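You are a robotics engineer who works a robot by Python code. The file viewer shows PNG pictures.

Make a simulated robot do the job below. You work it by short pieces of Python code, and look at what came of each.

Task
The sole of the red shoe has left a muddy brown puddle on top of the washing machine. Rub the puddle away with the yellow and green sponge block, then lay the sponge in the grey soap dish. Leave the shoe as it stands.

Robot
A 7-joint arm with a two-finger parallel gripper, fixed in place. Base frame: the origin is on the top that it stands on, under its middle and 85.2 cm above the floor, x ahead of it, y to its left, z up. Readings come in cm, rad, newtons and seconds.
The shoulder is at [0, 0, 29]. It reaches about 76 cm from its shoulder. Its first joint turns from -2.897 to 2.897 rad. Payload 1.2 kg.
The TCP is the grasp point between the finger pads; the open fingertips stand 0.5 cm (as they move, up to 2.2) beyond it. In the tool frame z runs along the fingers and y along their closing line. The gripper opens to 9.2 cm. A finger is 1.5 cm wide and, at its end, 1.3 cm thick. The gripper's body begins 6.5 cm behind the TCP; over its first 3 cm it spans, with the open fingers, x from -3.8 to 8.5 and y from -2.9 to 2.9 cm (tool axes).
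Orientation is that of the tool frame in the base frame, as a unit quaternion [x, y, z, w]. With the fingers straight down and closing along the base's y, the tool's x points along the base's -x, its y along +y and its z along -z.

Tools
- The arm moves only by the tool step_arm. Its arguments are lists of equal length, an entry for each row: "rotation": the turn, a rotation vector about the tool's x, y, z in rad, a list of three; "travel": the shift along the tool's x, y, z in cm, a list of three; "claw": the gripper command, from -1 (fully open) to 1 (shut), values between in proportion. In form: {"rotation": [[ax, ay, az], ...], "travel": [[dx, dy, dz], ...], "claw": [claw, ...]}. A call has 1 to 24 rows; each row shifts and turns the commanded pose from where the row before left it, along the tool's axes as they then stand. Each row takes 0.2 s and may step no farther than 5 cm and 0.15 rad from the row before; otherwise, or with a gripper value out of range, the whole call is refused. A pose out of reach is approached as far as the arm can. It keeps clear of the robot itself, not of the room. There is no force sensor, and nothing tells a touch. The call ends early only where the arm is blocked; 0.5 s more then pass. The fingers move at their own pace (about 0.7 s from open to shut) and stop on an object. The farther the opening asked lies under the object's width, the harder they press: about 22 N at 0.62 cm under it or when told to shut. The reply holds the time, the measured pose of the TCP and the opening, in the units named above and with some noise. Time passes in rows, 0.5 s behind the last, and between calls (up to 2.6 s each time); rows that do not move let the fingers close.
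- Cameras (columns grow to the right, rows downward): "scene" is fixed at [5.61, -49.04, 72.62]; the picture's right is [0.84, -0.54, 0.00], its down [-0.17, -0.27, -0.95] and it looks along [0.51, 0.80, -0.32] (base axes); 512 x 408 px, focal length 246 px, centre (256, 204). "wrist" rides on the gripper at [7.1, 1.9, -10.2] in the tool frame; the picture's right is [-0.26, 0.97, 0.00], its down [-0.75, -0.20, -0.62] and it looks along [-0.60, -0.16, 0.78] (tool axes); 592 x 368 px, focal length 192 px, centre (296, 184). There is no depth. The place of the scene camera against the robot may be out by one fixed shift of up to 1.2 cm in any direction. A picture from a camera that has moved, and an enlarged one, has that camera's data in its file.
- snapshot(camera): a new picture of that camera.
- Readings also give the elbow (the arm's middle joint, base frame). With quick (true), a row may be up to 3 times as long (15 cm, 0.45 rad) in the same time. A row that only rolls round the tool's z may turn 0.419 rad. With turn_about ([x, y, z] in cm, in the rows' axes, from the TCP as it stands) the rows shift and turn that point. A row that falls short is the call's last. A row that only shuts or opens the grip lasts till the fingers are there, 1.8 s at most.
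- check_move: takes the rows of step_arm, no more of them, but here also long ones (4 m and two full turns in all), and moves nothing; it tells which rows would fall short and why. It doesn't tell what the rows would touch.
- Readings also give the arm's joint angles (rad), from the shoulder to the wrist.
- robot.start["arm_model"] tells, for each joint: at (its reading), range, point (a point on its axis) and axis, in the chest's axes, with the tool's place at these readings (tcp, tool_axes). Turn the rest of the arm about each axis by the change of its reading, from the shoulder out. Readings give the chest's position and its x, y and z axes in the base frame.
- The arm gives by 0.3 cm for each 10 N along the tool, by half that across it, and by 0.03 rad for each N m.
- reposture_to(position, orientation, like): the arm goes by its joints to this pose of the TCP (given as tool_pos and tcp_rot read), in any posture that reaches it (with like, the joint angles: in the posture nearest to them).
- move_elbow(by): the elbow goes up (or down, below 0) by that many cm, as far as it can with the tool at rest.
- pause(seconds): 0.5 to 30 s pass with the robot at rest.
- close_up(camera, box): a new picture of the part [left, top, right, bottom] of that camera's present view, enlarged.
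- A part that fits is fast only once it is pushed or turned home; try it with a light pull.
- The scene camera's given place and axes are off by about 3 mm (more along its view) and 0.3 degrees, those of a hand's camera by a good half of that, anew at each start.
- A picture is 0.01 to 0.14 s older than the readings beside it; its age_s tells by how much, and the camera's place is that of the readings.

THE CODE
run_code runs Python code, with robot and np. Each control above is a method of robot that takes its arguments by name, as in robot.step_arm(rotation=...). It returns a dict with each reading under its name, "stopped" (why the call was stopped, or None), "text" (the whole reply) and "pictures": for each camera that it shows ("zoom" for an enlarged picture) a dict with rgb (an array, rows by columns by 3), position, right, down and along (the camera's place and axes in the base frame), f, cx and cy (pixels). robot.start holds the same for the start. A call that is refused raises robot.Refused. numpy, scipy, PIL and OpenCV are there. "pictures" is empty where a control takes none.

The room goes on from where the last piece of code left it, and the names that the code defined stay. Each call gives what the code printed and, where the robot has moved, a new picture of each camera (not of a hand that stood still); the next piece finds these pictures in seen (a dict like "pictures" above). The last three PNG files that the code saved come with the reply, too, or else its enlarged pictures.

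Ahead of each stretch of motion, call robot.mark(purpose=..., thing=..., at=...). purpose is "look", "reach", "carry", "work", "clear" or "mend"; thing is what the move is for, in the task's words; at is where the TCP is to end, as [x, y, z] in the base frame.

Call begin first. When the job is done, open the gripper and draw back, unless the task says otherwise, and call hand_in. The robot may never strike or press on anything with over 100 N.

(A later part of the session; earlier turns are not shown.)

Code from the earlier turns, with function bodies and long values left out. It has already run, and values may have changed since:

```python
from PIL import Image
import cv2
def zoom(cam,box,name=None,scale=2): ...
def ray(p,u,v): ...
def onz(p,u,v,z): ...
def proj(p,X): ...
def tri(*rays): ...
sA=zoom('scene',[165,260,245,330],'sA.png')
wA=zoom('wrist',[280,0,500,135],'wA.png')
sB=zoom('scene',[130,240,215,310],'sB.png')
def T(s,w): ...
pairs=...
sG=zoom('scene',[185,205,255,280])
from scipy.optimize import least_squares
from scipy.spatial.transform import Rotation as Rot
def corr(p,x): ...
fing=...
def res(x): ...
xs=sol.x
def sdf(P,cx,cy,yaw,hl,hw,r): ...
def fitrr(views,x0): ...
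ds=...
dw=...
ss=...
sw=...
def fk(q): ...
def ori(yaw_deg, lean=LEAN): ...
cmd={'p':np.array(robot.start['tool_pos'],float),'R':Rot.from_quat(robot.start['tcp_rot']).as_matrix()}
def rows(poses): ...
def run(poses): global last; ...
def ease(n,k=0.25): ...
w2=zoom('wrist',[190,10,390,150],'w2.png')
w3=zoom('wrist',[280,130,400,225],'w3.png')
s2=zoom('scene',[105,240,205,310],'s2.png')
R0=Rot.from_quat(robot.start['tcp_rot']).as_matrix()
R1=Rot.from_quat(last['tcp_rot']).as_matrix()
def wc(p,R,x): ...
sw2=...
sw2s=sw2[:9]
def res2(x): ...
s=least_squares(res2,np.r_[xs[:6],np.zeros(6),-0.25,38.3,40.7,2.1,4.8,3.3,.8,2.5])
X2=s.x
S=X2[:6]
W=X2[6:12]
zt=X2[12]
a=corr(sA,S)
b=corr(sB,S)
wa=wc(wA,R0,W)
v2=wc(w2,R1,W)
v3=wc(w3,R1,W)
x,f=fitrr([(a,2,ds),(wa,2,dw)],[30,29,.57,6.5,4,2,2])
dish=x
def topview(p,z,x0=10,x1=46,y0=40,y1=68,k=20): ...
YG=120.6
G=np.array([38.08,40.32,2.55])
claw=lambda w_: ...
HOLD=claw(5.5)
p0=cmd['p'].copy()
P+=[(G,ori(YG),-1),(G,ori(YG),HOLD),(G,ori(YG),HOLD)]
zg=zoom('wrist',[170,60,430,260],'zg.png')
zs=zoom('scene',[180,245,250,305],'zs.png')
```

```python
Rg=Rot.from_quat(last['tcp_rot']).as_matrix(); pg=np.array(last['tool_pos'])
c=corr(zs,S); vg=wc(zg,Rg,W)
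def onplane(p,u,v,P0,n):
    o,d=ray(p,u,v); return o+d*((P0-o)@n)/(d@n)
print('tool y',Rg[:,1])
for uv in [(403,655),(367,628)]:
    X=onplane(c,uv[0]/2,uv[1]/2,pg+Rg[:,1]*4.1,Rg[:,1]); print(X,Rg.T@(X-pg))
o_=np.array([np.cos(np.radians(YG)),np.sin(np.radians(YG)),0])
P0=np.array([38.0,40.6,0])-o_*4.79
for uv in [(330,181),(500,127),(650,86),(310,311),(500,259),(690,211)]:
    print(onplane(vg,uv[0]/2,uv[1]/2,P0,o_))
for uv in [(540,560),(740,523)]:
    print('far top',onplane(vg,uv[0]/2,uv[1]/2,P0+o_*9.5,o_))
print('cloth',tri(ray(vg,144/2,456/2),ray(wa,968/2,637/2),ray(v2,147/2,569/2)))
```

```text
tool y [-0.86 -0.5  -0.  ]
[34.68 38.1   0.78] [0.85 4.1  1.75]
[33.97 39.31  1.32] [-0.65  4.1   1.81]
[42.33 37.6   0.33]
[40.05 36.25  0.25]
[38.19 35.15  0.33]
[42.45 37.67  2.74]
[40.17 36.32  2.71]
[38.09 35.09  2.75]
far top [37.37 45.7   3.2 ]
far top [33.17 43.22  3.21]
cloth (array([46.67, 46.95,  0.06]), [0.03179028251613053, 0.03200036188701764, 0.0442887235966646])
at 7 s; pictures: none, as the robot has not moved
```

```python
YW=68.; ow=np.array([np.cos(np.radians(YW)),np.sin(np.radians(YW)),0]); nw=np.array([ow[1],-ow[0],0])
def WP(o,n,z): return ow*(o-0.35)+nw*n+np.array([0,0,z])   # o,n: the sponge's centre
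HOLD=claw(4.8)
E=WP(59.2,5.3,2.55); p0=cmd['p'].copy()
robot.mark(purpose='carry',thing='sponge block to the muddy puddle',at=E.tolist())
def ss3(x): x=np.clip(x,0,1); return x*x*(3-2*x)
P=[];N=15
for i in range(1,N+1):
    u=i/N; s=ss3((u-0.07)/0.8); h=3.5*ss3(u/0.3)*ss3((1-u)/0.35)
    P.append((p0+(E-p0)*s+[0,0,h],ori(YG+(YW-YG)*s),HOLD))
rw=rows(P); print(np.linalg.norm(rw['rotation'],axis=1)); print(np.array([p[0] for p in P]))
r=run(P)
zg=zoom('wrist',[170,60,430,260],'zg.png')
zs=zoom('scene',[140,245,215,305],'zs.png')
```

```text
[0.   0.02 0.05 0.07 0.09 0.11 0.11 0.11 0.11 0.1  0.08 0.05 0.02 0.
 0.  ]
[[38.08 40.32  2.99]
 [37.88 40.54  4.01]
 [37.29 41.19  5.14]
 [36.39 42.18  5.93]
 [35.26 43.43  6.05]
 [33.96 44.86  6.05]
 [32.59 46.37  6.05]
 [31.21 47.89  6.05]
 [29.9  49.33  6.05]
 [28.75 50.61  6.03]
 [27.82 51.63  5.55]
 [27.2  52.31  4.67]
 [26.96 52.58  3.69]
 [26.96 52.58  2.88]
 [26.96 52.58  2.55]]
t 10.5 stopped None pos [27.03, 52.65, 2.89] err [0.07 0.07 0.34] roterr deg [ 0.14 -0.26 -0.04] open 4.95 q [-1.038, 1.241, 0.106, 1.023, 0.056, 0.457, -0.169]
at 11 s; pictures: scene, wrist, zg.png, zs.png
```

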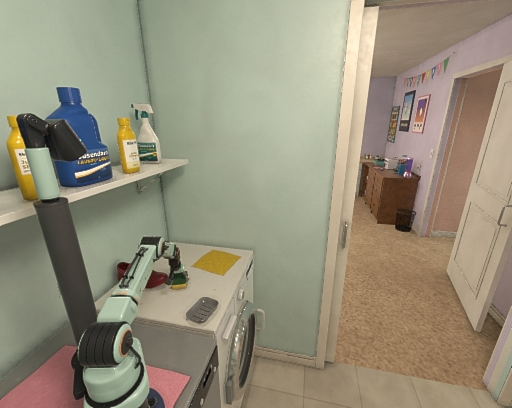

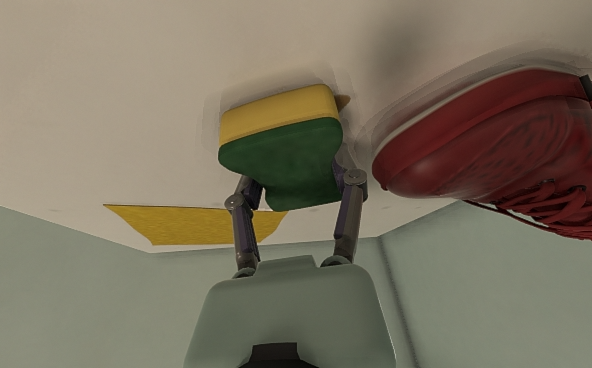

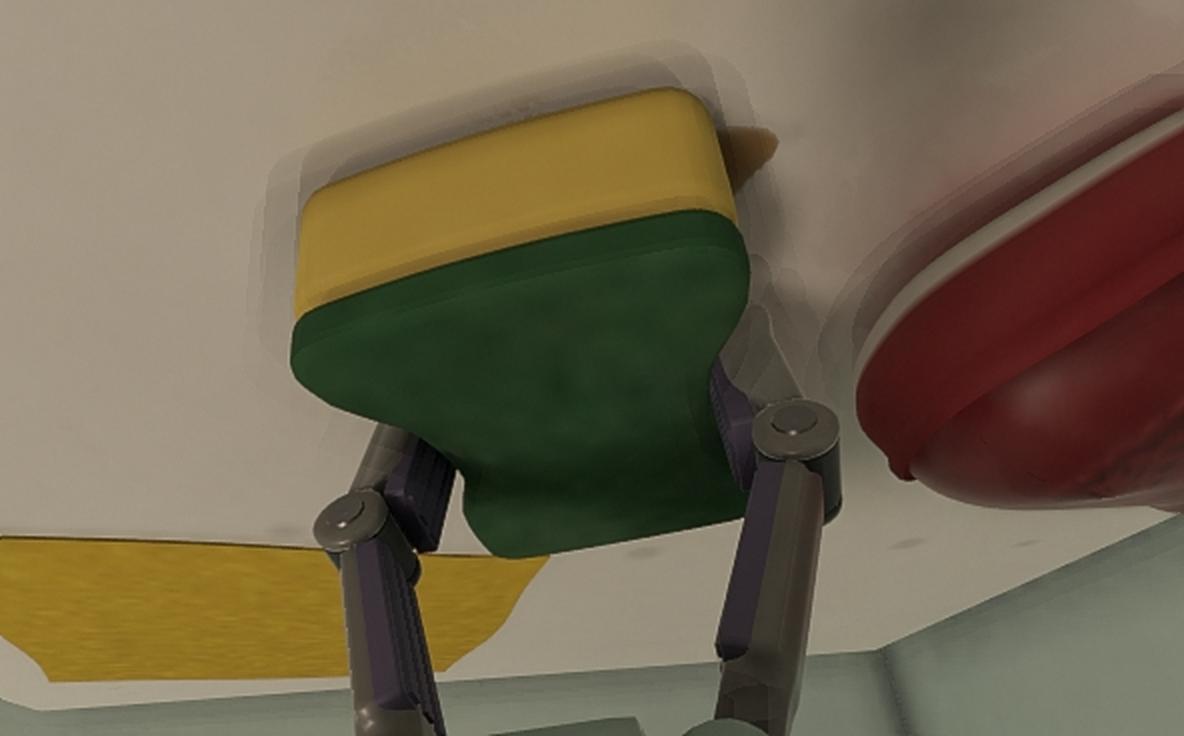

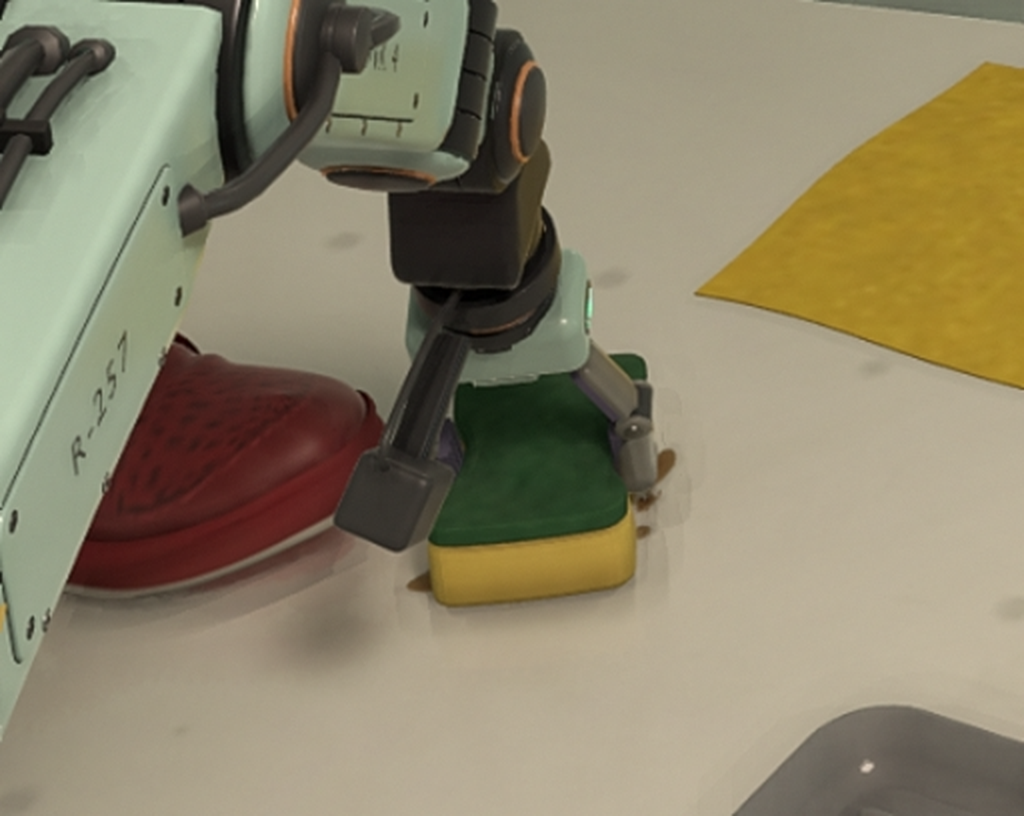

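```python
Rg=Rot.from_quat(last['tcp_rot']).as_matrix(); pg=np.array(last['tool_pos'])
c=corr(zs,S); vg=wc(zg,Rg,W)
def on(X): return np.array([X@ow,X@nw,X[2]])
for uv in [(720,128),(770,130),(778,145),(735,192)]: print('left blob',on(onz(vg,uv[0]/2,uv[1]/2,zt)))
for uv in [(407,586),(430,575),(672,452),(660,500),(648,532)]: print('scene blobs',on(onz(c,uv[0]/2,uv[1]/2,zt)))
for uv in [(315,188),(500,127),(670,87),(705,100)]: print('sponge bottom',on(onz(vg,uv[0]/2,uv[1]/2,zt+.1)))
for z in (1,2,3):
  print(z,[on(onz(vg,uv[0]/2,uv[1]/2,z)).round(1).tolist() for uv in [(857,400),(862,365),(900,295),(1000,222),(1100,160),(905,478)]])
Image.fromarray(np.hstack([topview(c,zt),topview(wc(seen['wrist'],Rg,W),zt)])).save('top.png')
```

```text
left blob [55.8   2.03 -0.06]
left blob [56.09  1.27 -0.06]
left blob [56.42  1.15 -0.06]
left blob [57.15  1.86 -0.06]
scene blobs [56.19  1.11 -0.06]
scene blobs [56.65  1.79 -0.06]
scene blobs [62.22  9.32 -0.06]
scene blobs [59.43  9.11 -0.06]
scene blobs [57.66  8.84 -0.06]
sponge bottom [54.74  8.19  0.04]
sponge bottom [54.64  5.16  0.04]
sponge bottom [54.8   2.69  0.04]
sponge bottom [55.17  2.22  0.04]
1 [[63.4, -0.5, 1.0], [61.9, -0.4, 1.0], [59.7, -0.9, 1.0], [58.3, -2.2, 1.0], [57.4, -3.4, 1.0], [68.9, -2.4, 1.0]]
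2 [[61.5, 0.0, 2.0], [60.2, 0.0, 2.0], [58.2, -0.3, 2.0], [57.0, -1.6, 2.0], [56.2, -2.6, 2.0], [66.3, -1.7, 2.0]]
3 [[59.6, 0.5, 3.0], [58.5, 0.5, 3.0], [56.8, 0.2, 3.0], [55.7, -0.9, 3.0], [55.1, -1.8, 3.0], [63.7, -1.0, 3.0]]
at 11 s; pictures: top.png
```

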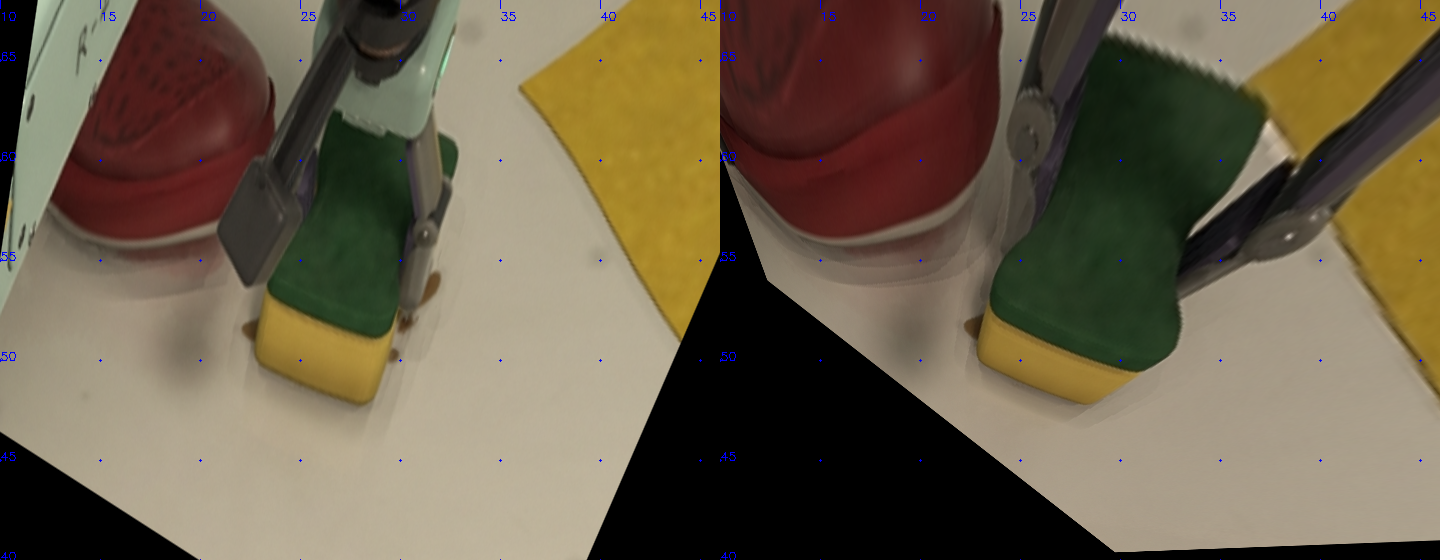

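```python
from scipy.interpolate import PchipInterpolator
def stroke(pts,step=1.5,z=2.5):
    pts=np.array(pts,float); d=np.r_[0,np.cumsum(np.linalg.norm(np.diff(pts,axis=0),axis=1))]
    f=PchipInterpolator(d,pts); n=int(np.ceil(d[-1]/step))+1
    on_=f(ease(n,min(0.3,2.0/n))*d[-1]); return on_,[(WP(o,n_,z),ori(YW),HOLD) for o,n_ in on_]
pts=[(59.2,5.3),(57.0,4.9),(54.6,4.3),(53.5,3.7),(53.3,5.2),(55.5,7.6),(59.0,8.4),(60.6,7.0),(60.0,5.0),(57.0,4.7),(54.6,4.2),(53.6,3.8),(53.8,5.5),(56.5,8.0),(58.6,10.5),(59.0,13.0)]
on_,P=stroke(pts,step=1.9); print(len(P)); print(on_)
print(robot.check_move(**rows(P[:24]))['text'])
robot.mark(purpose='work',thing='rub the muddy puddle away with the sponge block',at=P[-1][0].tolist())
r=run(P[:24])
if len(P)>24 and not r['stopped']: r=run(P[24:])
zg=zoom('wrist',[200,20,500,240],'zg.png')
zs=zoom('scene',[140,245,215,305],'zs.png')
```

```text
21
[[58.46  5.18]
 [56.86  4.87]
 [55.05  4.45]
 [53.47  3.72]
 [53.38  5.61]
 [54.68  7.12]
 [56.33  7.91]
 [58.24  8.34]
 [60.    7.93]
 [60.49  6.18]
 [59.67  4.92]
 [57.68  4.77]
 [55.79  4.49]
 [53.87  3.92]
 [53.75  5.19]
 [54.67  6.61]
 [56.3   7.81]
 [57.69  9.15]
 [58.64 10.65]
 [58.96 12.22]
 [59.   13.  ]]
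every row is in reach
t 15.2 stopped None pos [33.86, 49.71, 2.63] err [-0.16  0.2   0.13] roterr deg [ 0.26 -0.04  0.01] open 4.94 q [-0.901, 1.293, 0.079, 0.909, -0.042, 0.532, -0.25]
at 15 s; pictures: scene, wrist, zg.png, zs.png
```

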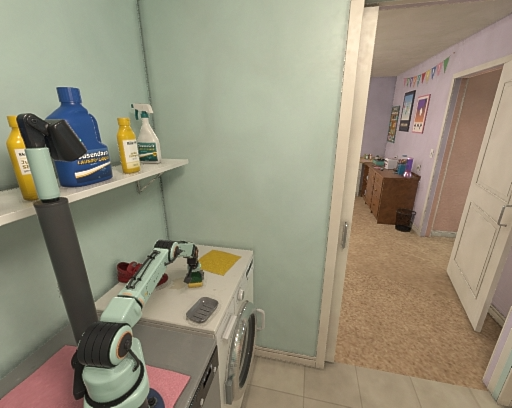

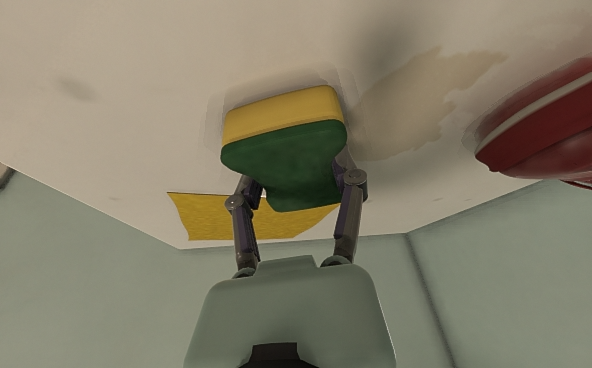

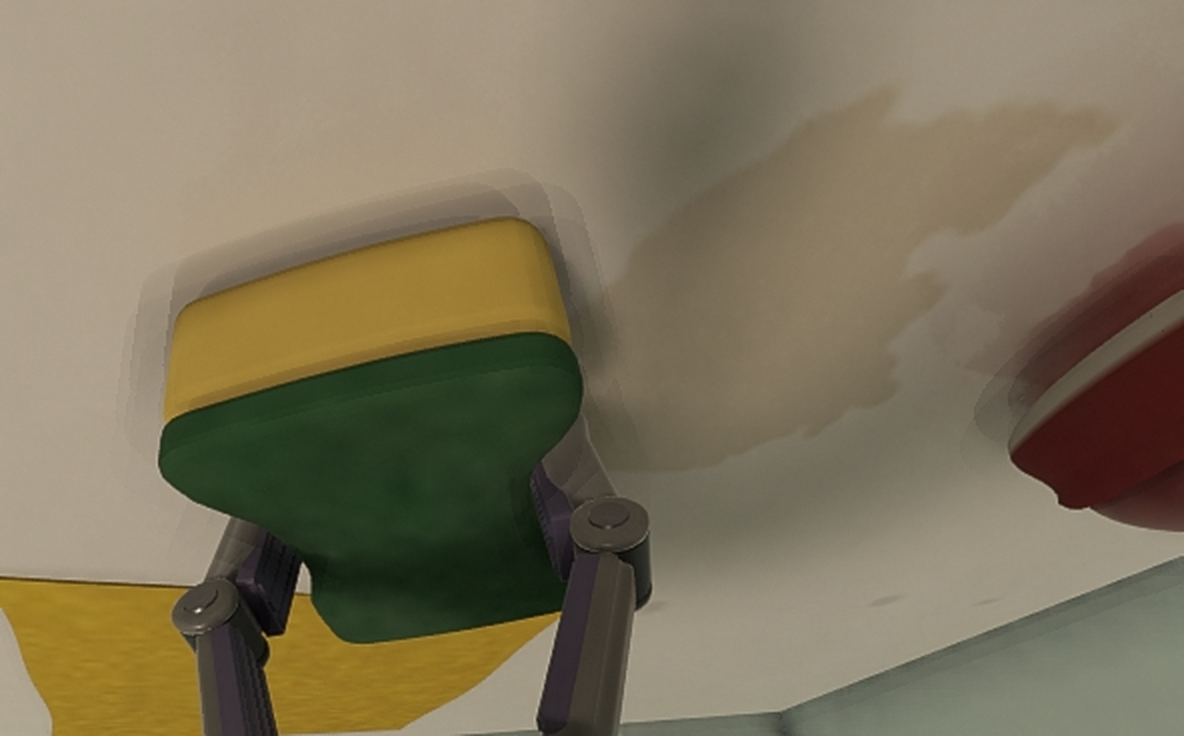

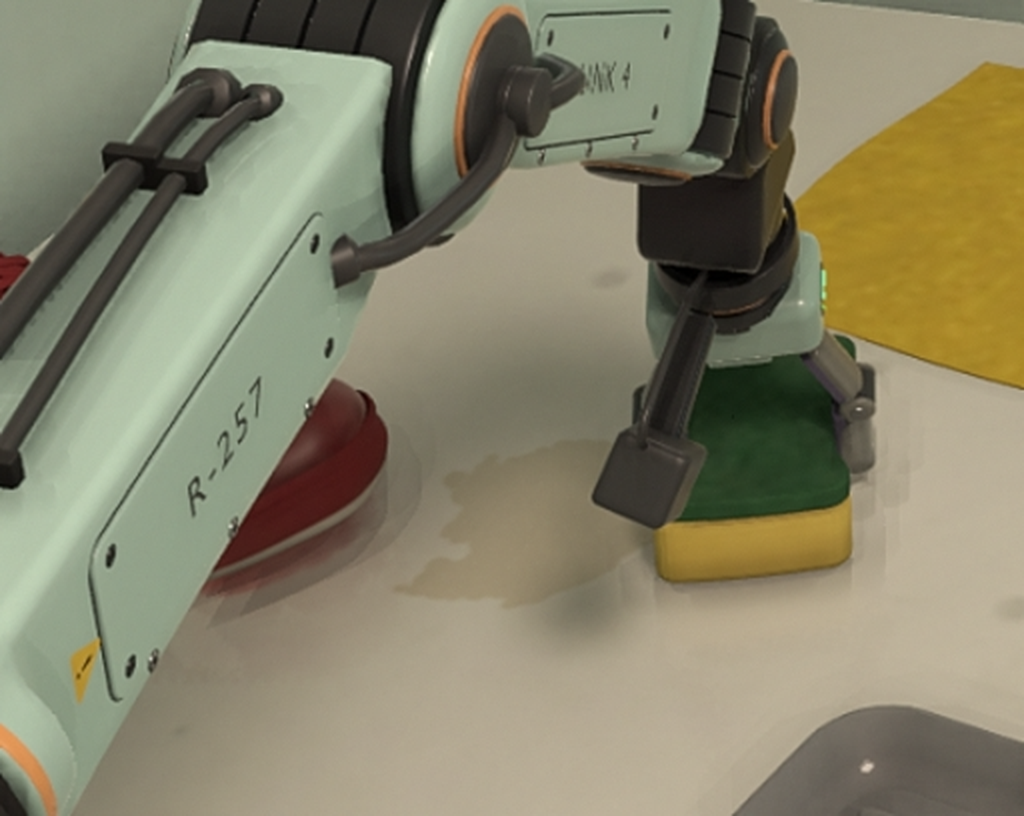

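```python
Rg=Rot.from_quat(last['tcp_rot']).as_matrix(); pg=np.array(last['tool_pos'])
def topon(p,z,n0=-6,n1=18,o0=48,o1=68,k=30,grid=True):
    nn,oo=np.meshgrid(np.arange(n0,n1,1/k),np.arange(o1,o0,-1/k))
    q=nn[...,None]*nw+oo[...,None]*ow+[0,0,z]-p['position']; d=q@p['along']
    u=p['cx']+p['f']*(q@p['right'])/d; v=p['cy']+p['f']*(q@p['down'])/d
    im=cv2.remap(p['rgb'],(u-.5).astype('f'),(v-.5).astype('f'),cv2.INTER_LINEAR).copy()
    if grid:
      for X in range(n0,n1,2):
        cv2.putText(im,str(X),((X-n0)*k,12),0,.4,(0,0,255))
        for Y in range(o0,o1,2): cv2.circle(im,((X-n0)*k,(o1-Y)*k),1,(0,0,255),-1)
      for Y in range(o0,o1,2): cv2.putText(im,str(Y),(0,(o1-Y)*k),0,.4,(0,0,255))
    return im
def chroma(im,lo=0.10,hi=0.34):
    f=cv2.GaussianBlur(im.astype('f'),(0,0),2)+1; c_=np.log(f[...,0]+f[...,1])-np.log(2*f[...,2])
    return np.repeat((255*np.clip((c_-lo)/(hi-lo),0,1)).astype('uint8')[...,None],3,2)
def survey():
    global zg,zs,c,vg
    Rg=Rot.from_quat(last['tcp_rot']).as_matrix()
    c=corr(zs,S); vg=wc(zg,Rg,W)
    Image.fromarray(np.vstack([np.hstack([topon(c,zt),topon(vg,zt)]),np.hstack([chroma(topon(c,zt,grid=False),.12,.4),chroma(topon(vg,zt,grid=False),.12,.4)])])).save('top.png')
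survey()
for uv in [(190,300),(350,250),(500,217),(535,228)]: print('sponge bottom',on(onz(vg,uv[0]/2,uv[1]/2,zt+.1)))
print(on(pg))
```

```text
sponge bottom [54.32 15.31  0.04]
sponge bottom [54.27 12.51  0.04]
sponge bottom [54.46 10.15  0.04]
sponge bottom [54.83  9.63  0.04]
[58.77 12.77  2.63]
at 15 s; pictures: top.png
```

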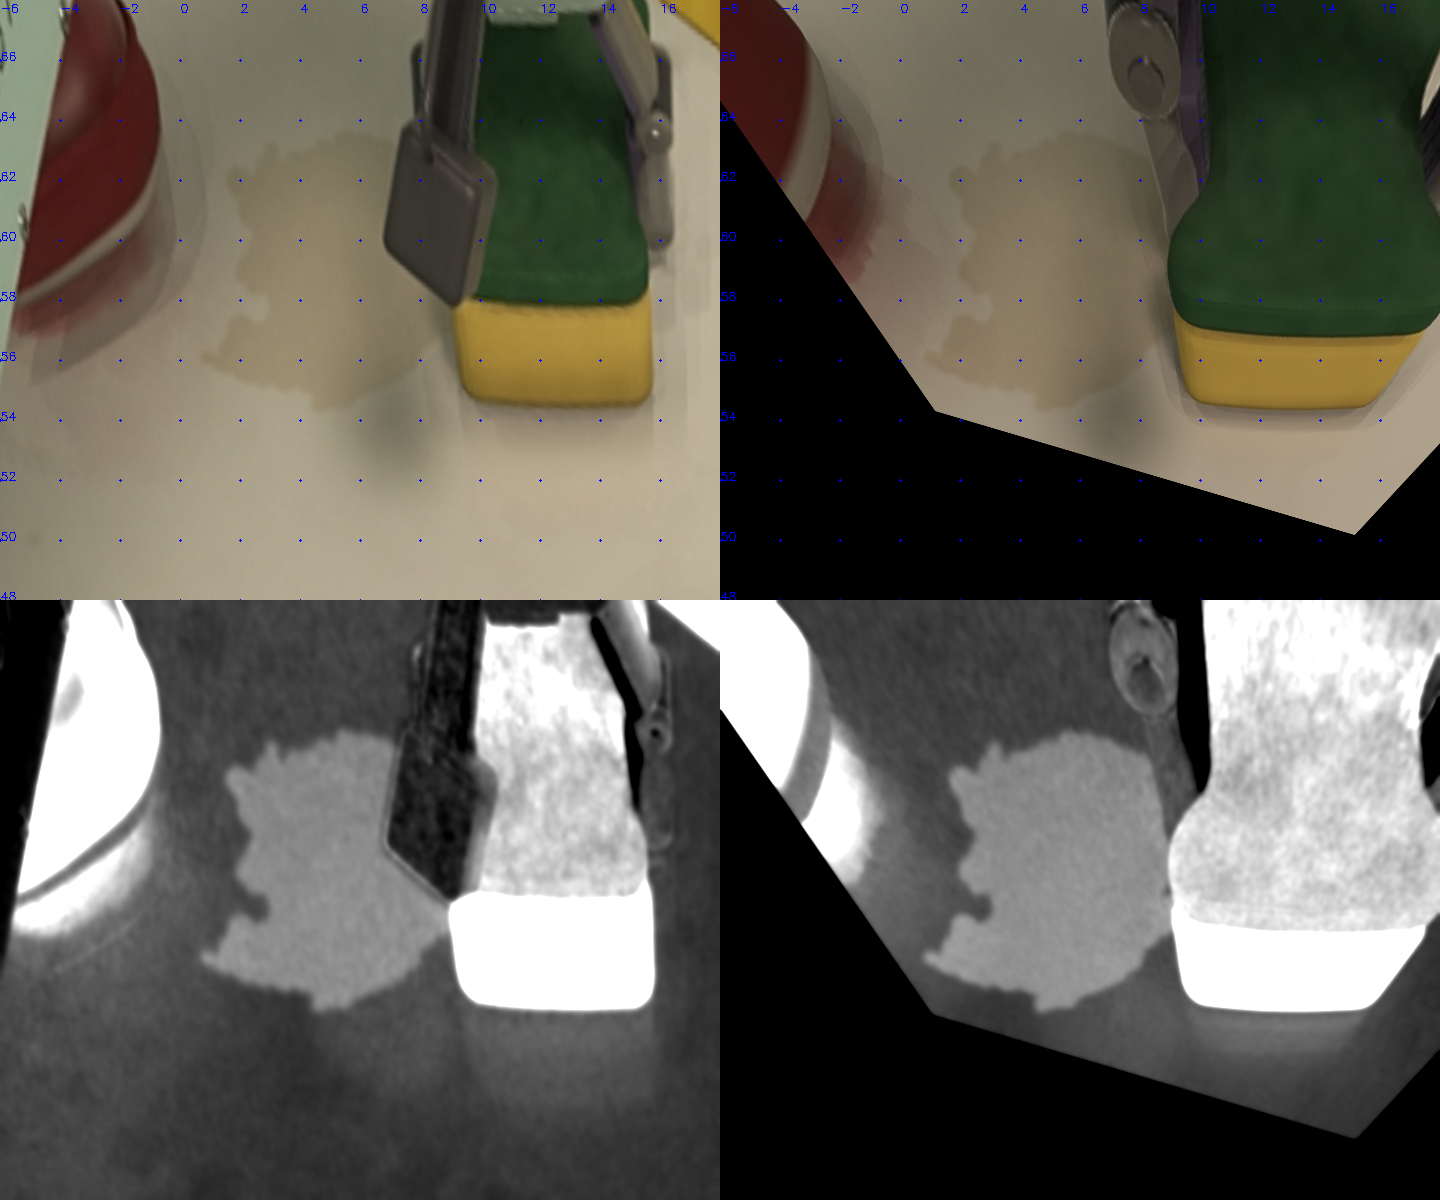

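```python
pts=[(59.0,13.0),(59.0,9),(59.0,4.9),(59.6,6.5),(59.8,8.6),(59.9,6.5),(59.7,4.7),(57.0,4.4),(54.2,3.6),(54.6,5.5),(57.0,7.6),(58.8,10.0),(59.0,13.0)]
on_,P=stroke(pts,step=1.8,z=2.15); print(len(P)); print(on_.T)
P[0]=(P[0][0]+[0,0,0.17],P[0][1],HOLD)
robot.mark(purpose='work',thing='rub the muddy film away with the sponge block',at=P[-1][0].tolist())
r=run(P[:24])
if len(P)>24 and not r['stopped']: r=run(P[24:])
zg=zoom('wrist',[200,20,500,240],'zg.png')
zs=zoom('scene',[140,245,215,305],'zs.png'); survey()
```

```text
20
[[59.   59.   59.   59.   59.   59.42 59.74 59.86 59.88 59.49 57.53 55.47
  54.2  54.58 55.74 57.18 58.44 58.88 58.99 59.  ]
 [12.29 10.75  8.99  6.8   5.05  5.89  8.01  8.02  5.89  4.62  4.46  4.01
   3.61  5.44  6.64  7.79  9.15 10.71 12.25 13.  ]]
t 19.6 stopped None pos [33.9, 49.49, 2.45] err [-0.12 -0.02  0.3 ] roterr deg [ 0.19 -0.09 -0.1 ] open 4.97 q [-0.901, 1.297, 0.08, 0.915, -0.044, 0.522, -0.251]
at 20 s; pictures: scene, wrist, zg.png, zs.png, top.png
```

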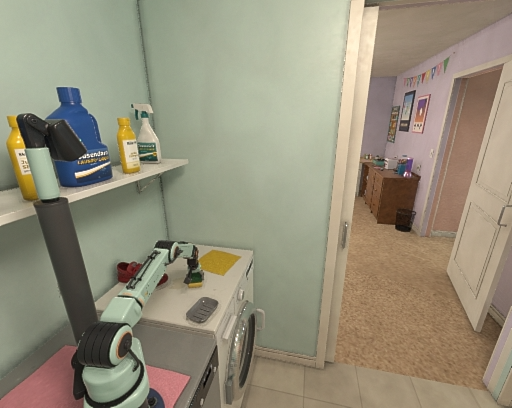

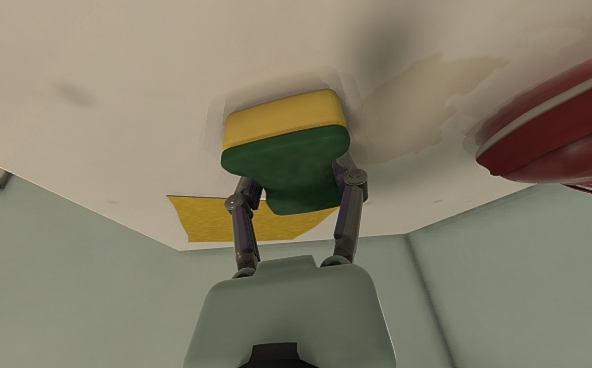

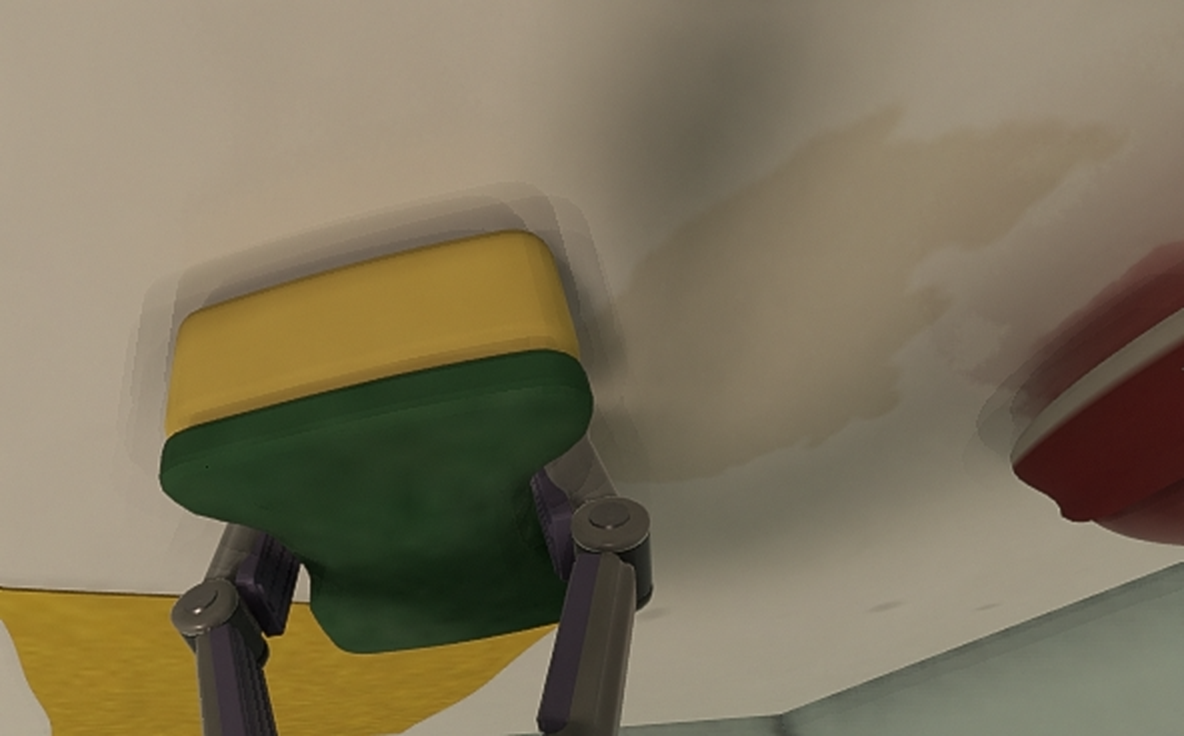

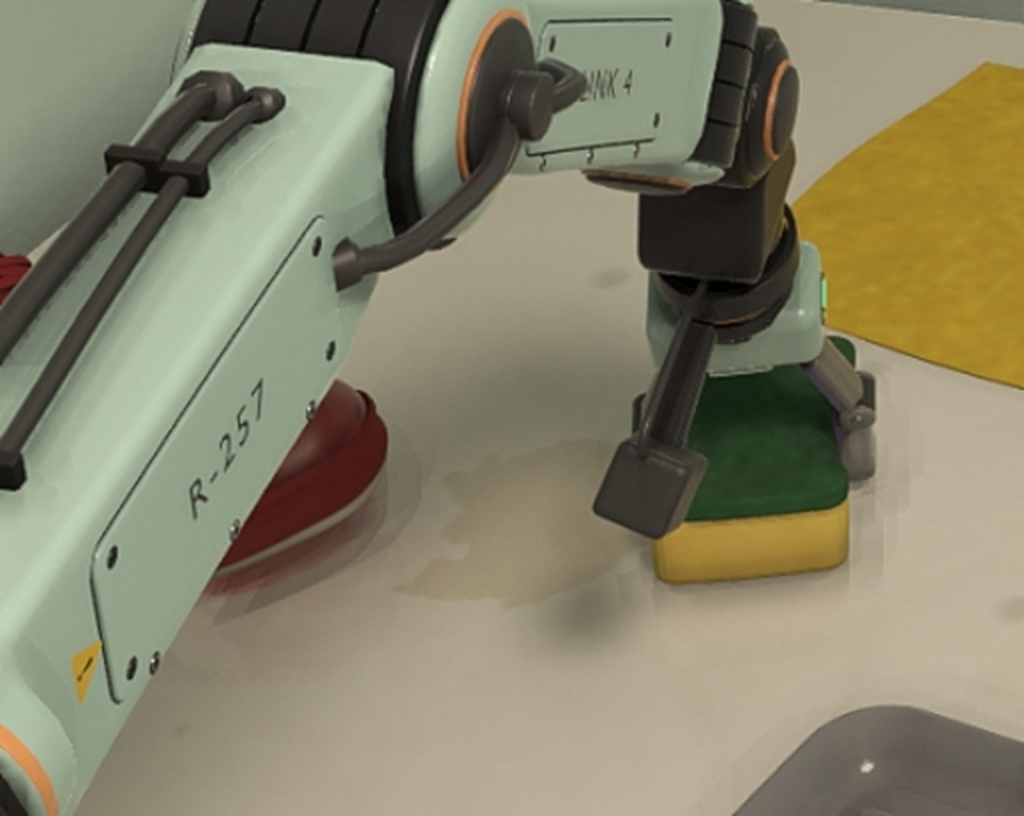

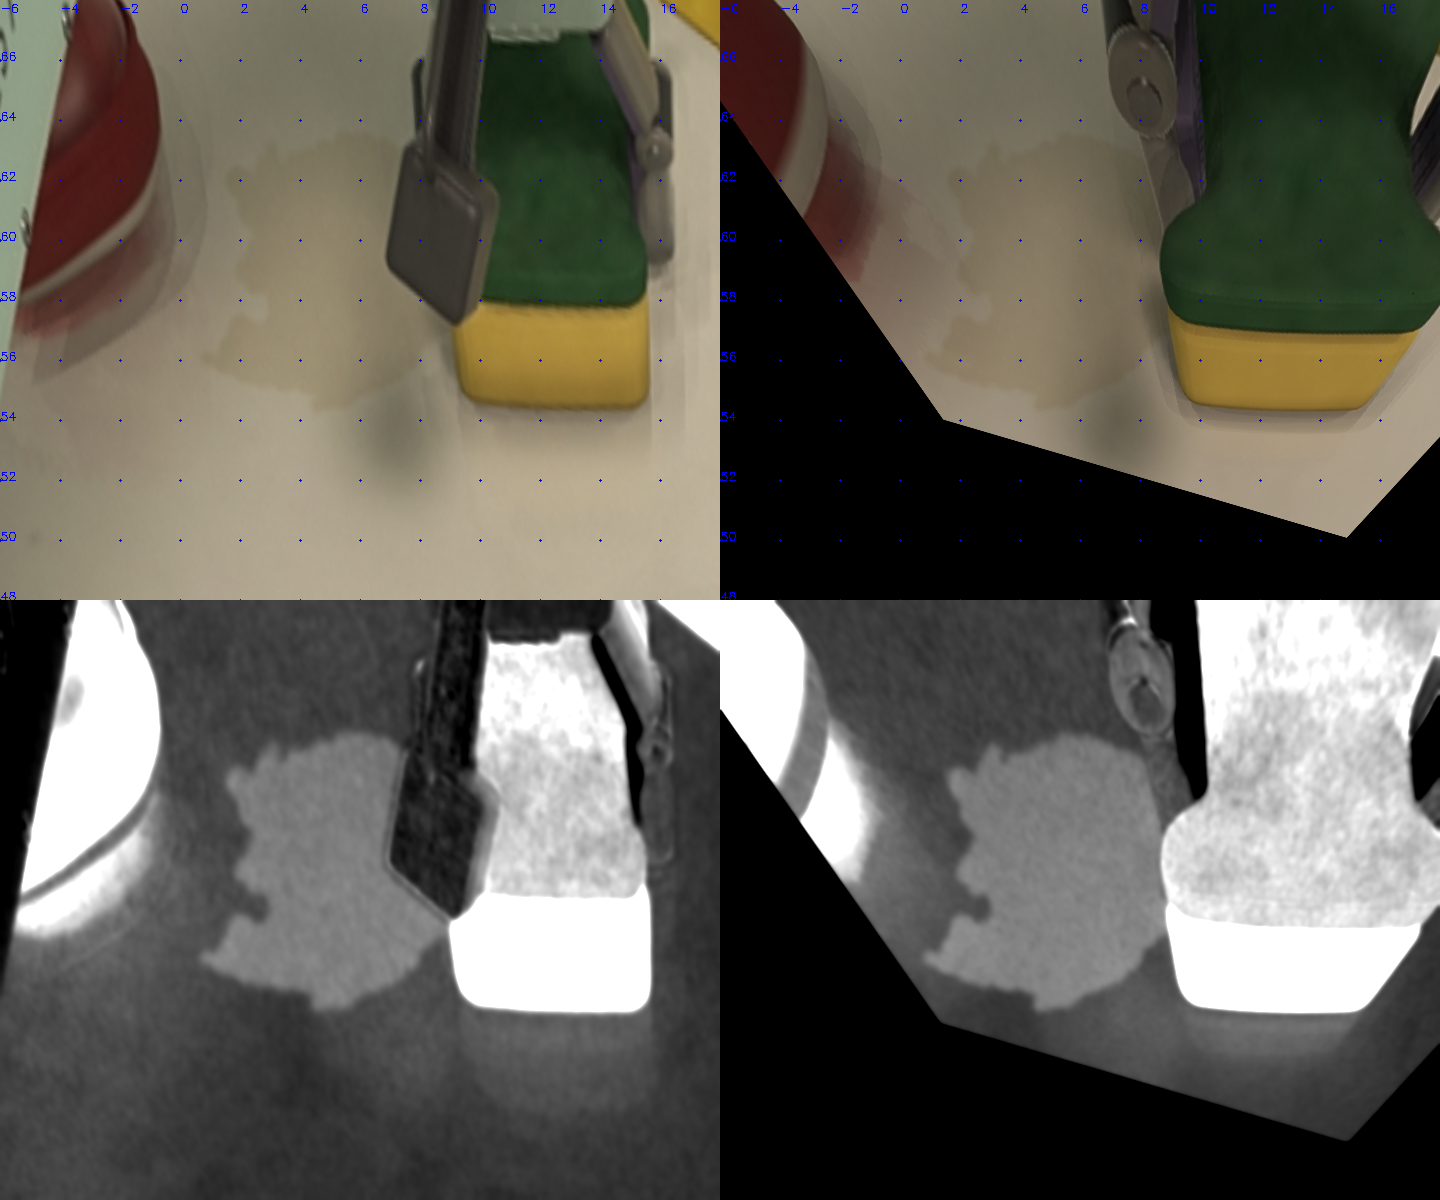

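```python
def level():
    out=[]
    for p in (c,vg):
        f=topon(p,zt,grid=False).astype('f'); ch=np.log(f[...,0]+f[...,1]+2)-np.log(2*f[...,2]+2)
        g=lambda o,n,r=0.35: float(ch[int((68-o-r)*30):int((68-o+r)*30),int((n+6-r)*30):int((n+6+r)*30)].mean())
        out.append([g(59,5),g(62,5.5),g(56,2.2),g(56,5),g(64.5,5),g(54,2.5)])
    print(np.round(np.array(out)*100,1))
level()
last=robot.pause(seconds=5); print(last['time'],last['tool_pos'])
robot.snapshot(camera='wrist'); robot.snapshot(camera='scene')
zg=zoom('wrist',[200,20,500,240])
zs=zoom('scene',[140,245,215,305]); survey(); level()
```

```text
[[26.1 25.6 26.3 25.8 18.7 18.2]
 [26.2 25.7 26.6 26.5 18.9 17.1]]
24.6 [33.92, 49.49, 2.44]
[[23.8 23.5 23.7 23.7 19.  18.4]
 [23.8 23.5 24.5 24.2 19.  17.1]]
at 25 s; pictures: scene, wrist, top.png
```

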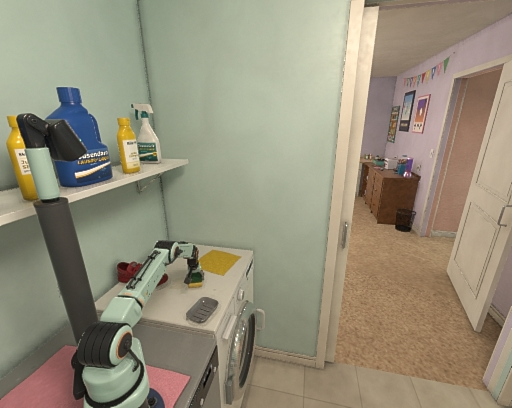

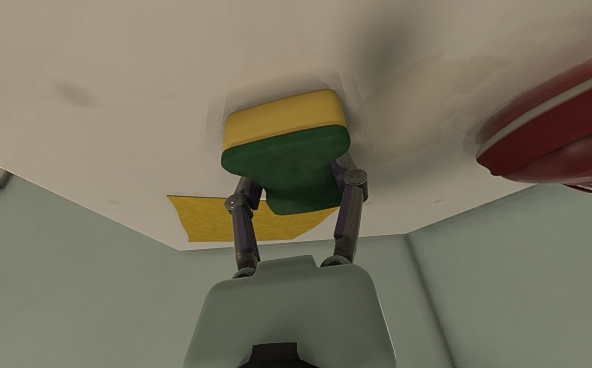

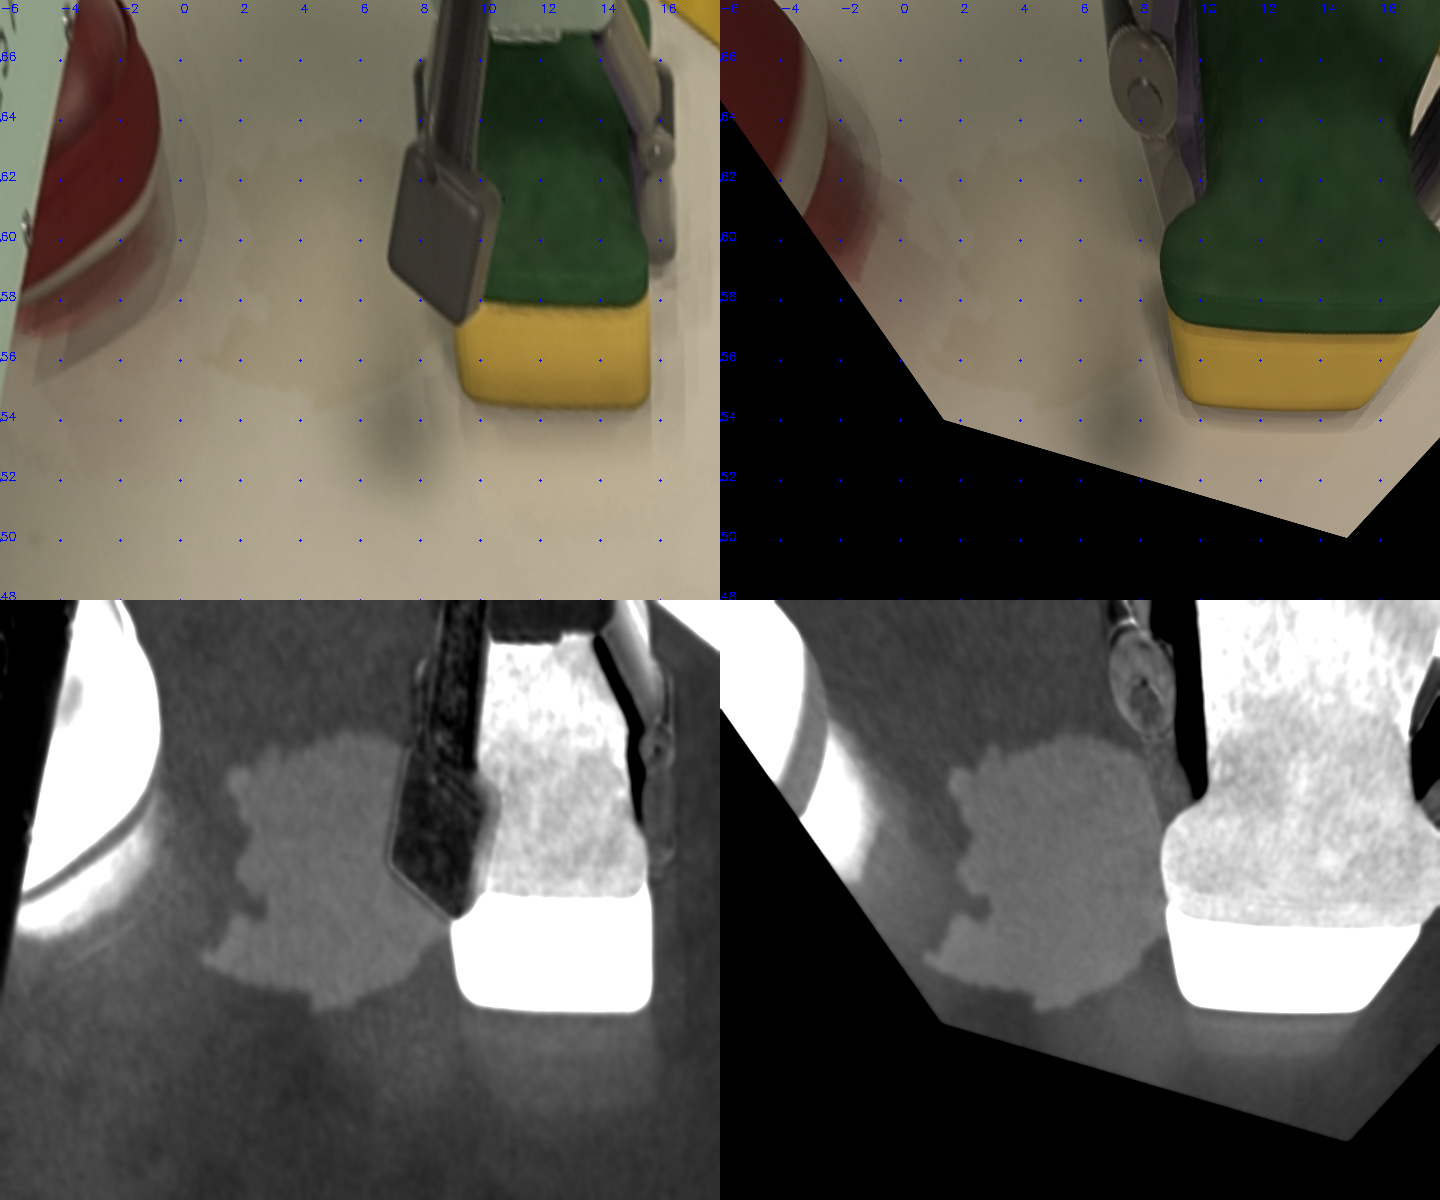

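```python
yd=dish[2]; ud=np.array([np.cos(yd),np.sin(yd),0]); vd=np.array([-ud[1],ud[0],0]); D0=np.array([dish[0],dish[1],0])
def dd(X): return np.array([(X-D0)@ud,(X-D0)@vd,X[2]])
for uv in [(200,130),(240,220),(310,310),(370,382),(400,390),(440,378),(500,320),(550,260),(552,190),(490,100),(430,10)]: print(dd(onz(wa,uv[0]/2,uv[1]/2,0.25)))
def topd(p,z,k=40):
    uu,vv=np.meshgrid(np.arange(-9,9,1/k),np.arange(7,-7,-1/k))
    q=uu[...,None]*ud+vv[...,None]*vd+D0+[0,0,z]-p['position']; d=q@p['along']
    u=p['cx']+p['f']*(q@p['right'])/d; v=p['cy']+p['f']*(q@p['down'])/d
    im=cv2.remap(p['rgb'],(u-.5).astype('f'),(v-.5).astype('f'),cv2.INTER_LINEAR).copy()
    for X in range(-8,9,1):
        for Y in range(-6,7,1): cv2.circle(im,((X+9)*k,(7-Y)*k),2 if X*Y==0 else 1,(0,0,255),-1)
    return im
Image.fromarray(np.vstack([np.hstack([topd(a,1.93),topd(wa,1.93)]),np.hstack([topd(a,.25),topd(wa,.25)])])).save('d.png')
```

```text
[-4.43 -2.34  0.25]
[-2.32 -2.94  0.25]
[ 0.62 -3.06  0.25]
[ 3.26 -3.08  0.25]
[ 4.07 -2.64  0.25]
[ 4.7  -1.69  0.25]
[4.82 0.28 0.25]
[4.68 1.99 0.25]
[3.41 2.88 0.25]
[0.67 2.88 0.25]
[-1.81  2.9   0.25]
at 25 s; pictures: d.png
```

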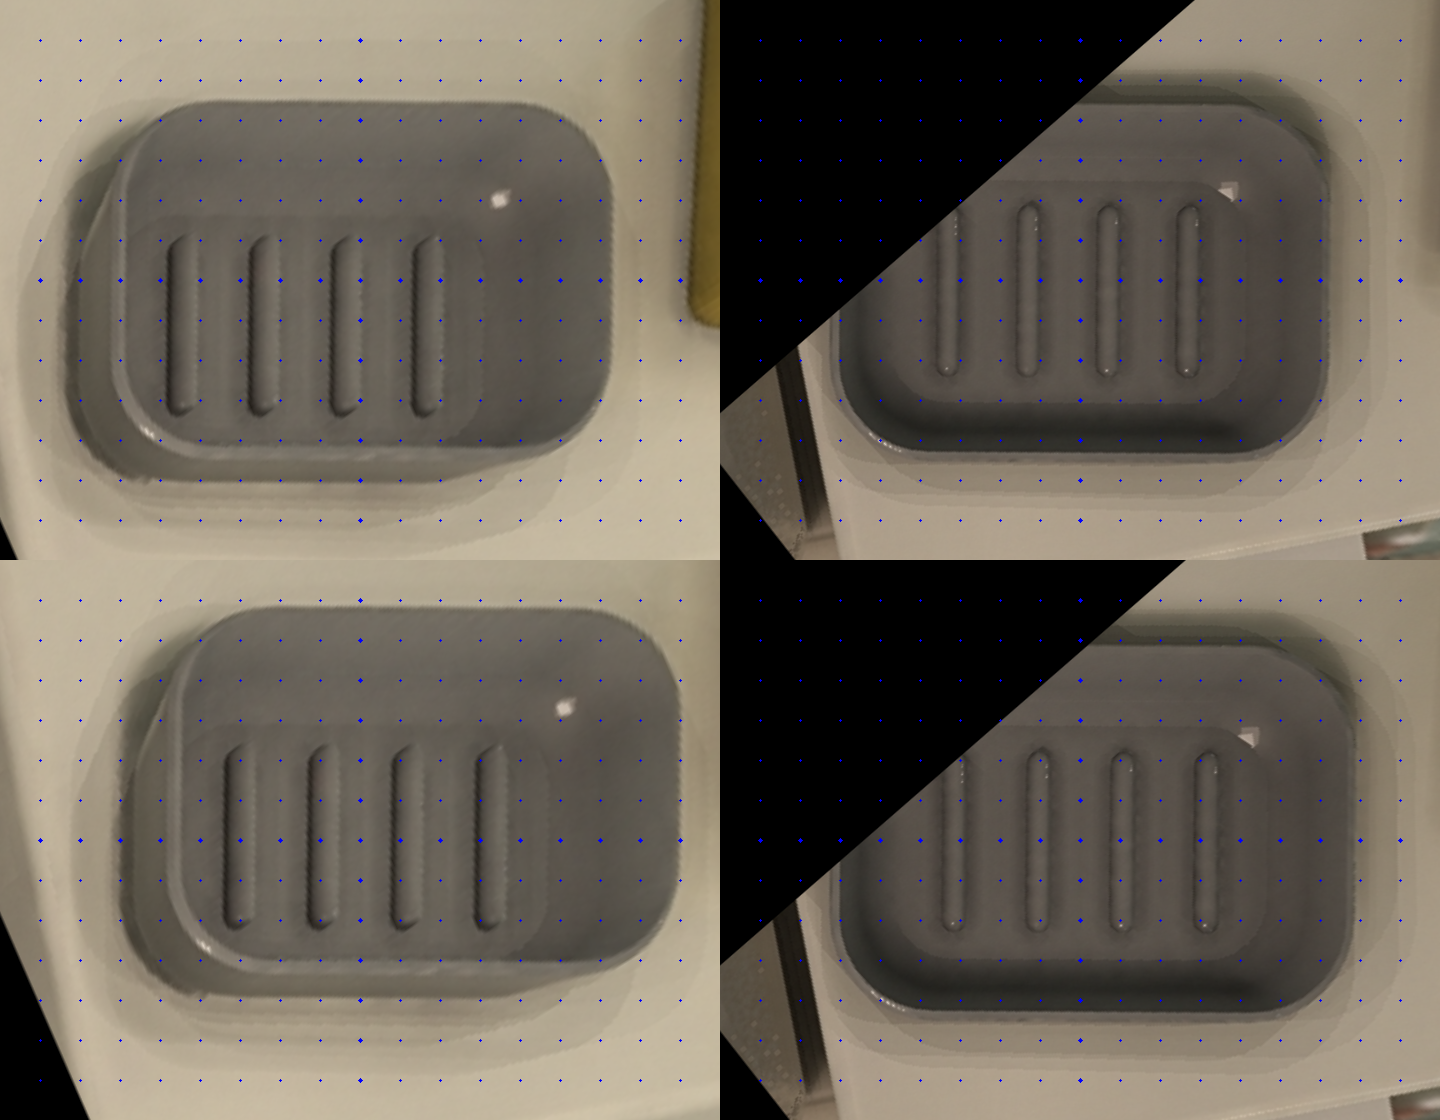

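```python
YD=np.degrees(dish[2]); Dp=D0-ud*0.45
E=Dp+[0,0,5.9]; p0=cmd['p'].copy()
robot.mark(purpose='carry',thing='sponge block to the grey soap dish',at=(Dp+[0,0,3.85]).tolist())
P=[];N=13
for i in range(1,N+1):
    u=i/N; s=ss3((u-0.1)/0.87); z=p0[2]+(7.4-p0[2])*ss3(u/0.42)-(7.4-E[2])*ss3((u-0.68)/0.32)
    X=p0+(E-p0)*s; X[2]=z
    P.append((X,ori(YW+(YD-YW)*s),HOLD))
print(np.array([p[0] for p in P]))
r=run(P)
zg=zoom('wrist',[150,0,450,240],'zg.png')
zs=zoom('scene',[150,260,240,335],'zs.png')
zw=zoom('wrist',[350,100,520,230],'zw.png')
```

```text
[[34.02 49.51  2.61]
 [33.97 49.28  3.75]
 [33.72 48.24  5.16]
 [33.3  46.52  6.47]
 [32.76 44.28  7.29]
 [32.13 41.71  7.4 ]
 [31.47 38.98  7.4 ]
 [30.8  36.25  7.4 ]
 [30.19 33.7   7.39]
 [29.65 31.51  7.12]
 [29.25 29.84  6.61]
 [29.01 28.87  6.12]
 [28.97 28.7   5.9 ]]
t 27.5 stopped None pos [28.88, 28.57, 6.07] err [-0.09 -0.13  0.17] roterr deg [ 0.18  0.05 -0.  ] open 4.89 q [-0.796, 0.731, 0.059, 2.096, 0.138, -0.098, 0.229]
at 28 s; pictures: scene, wrist, zg.png, zs.png, zw.png
```

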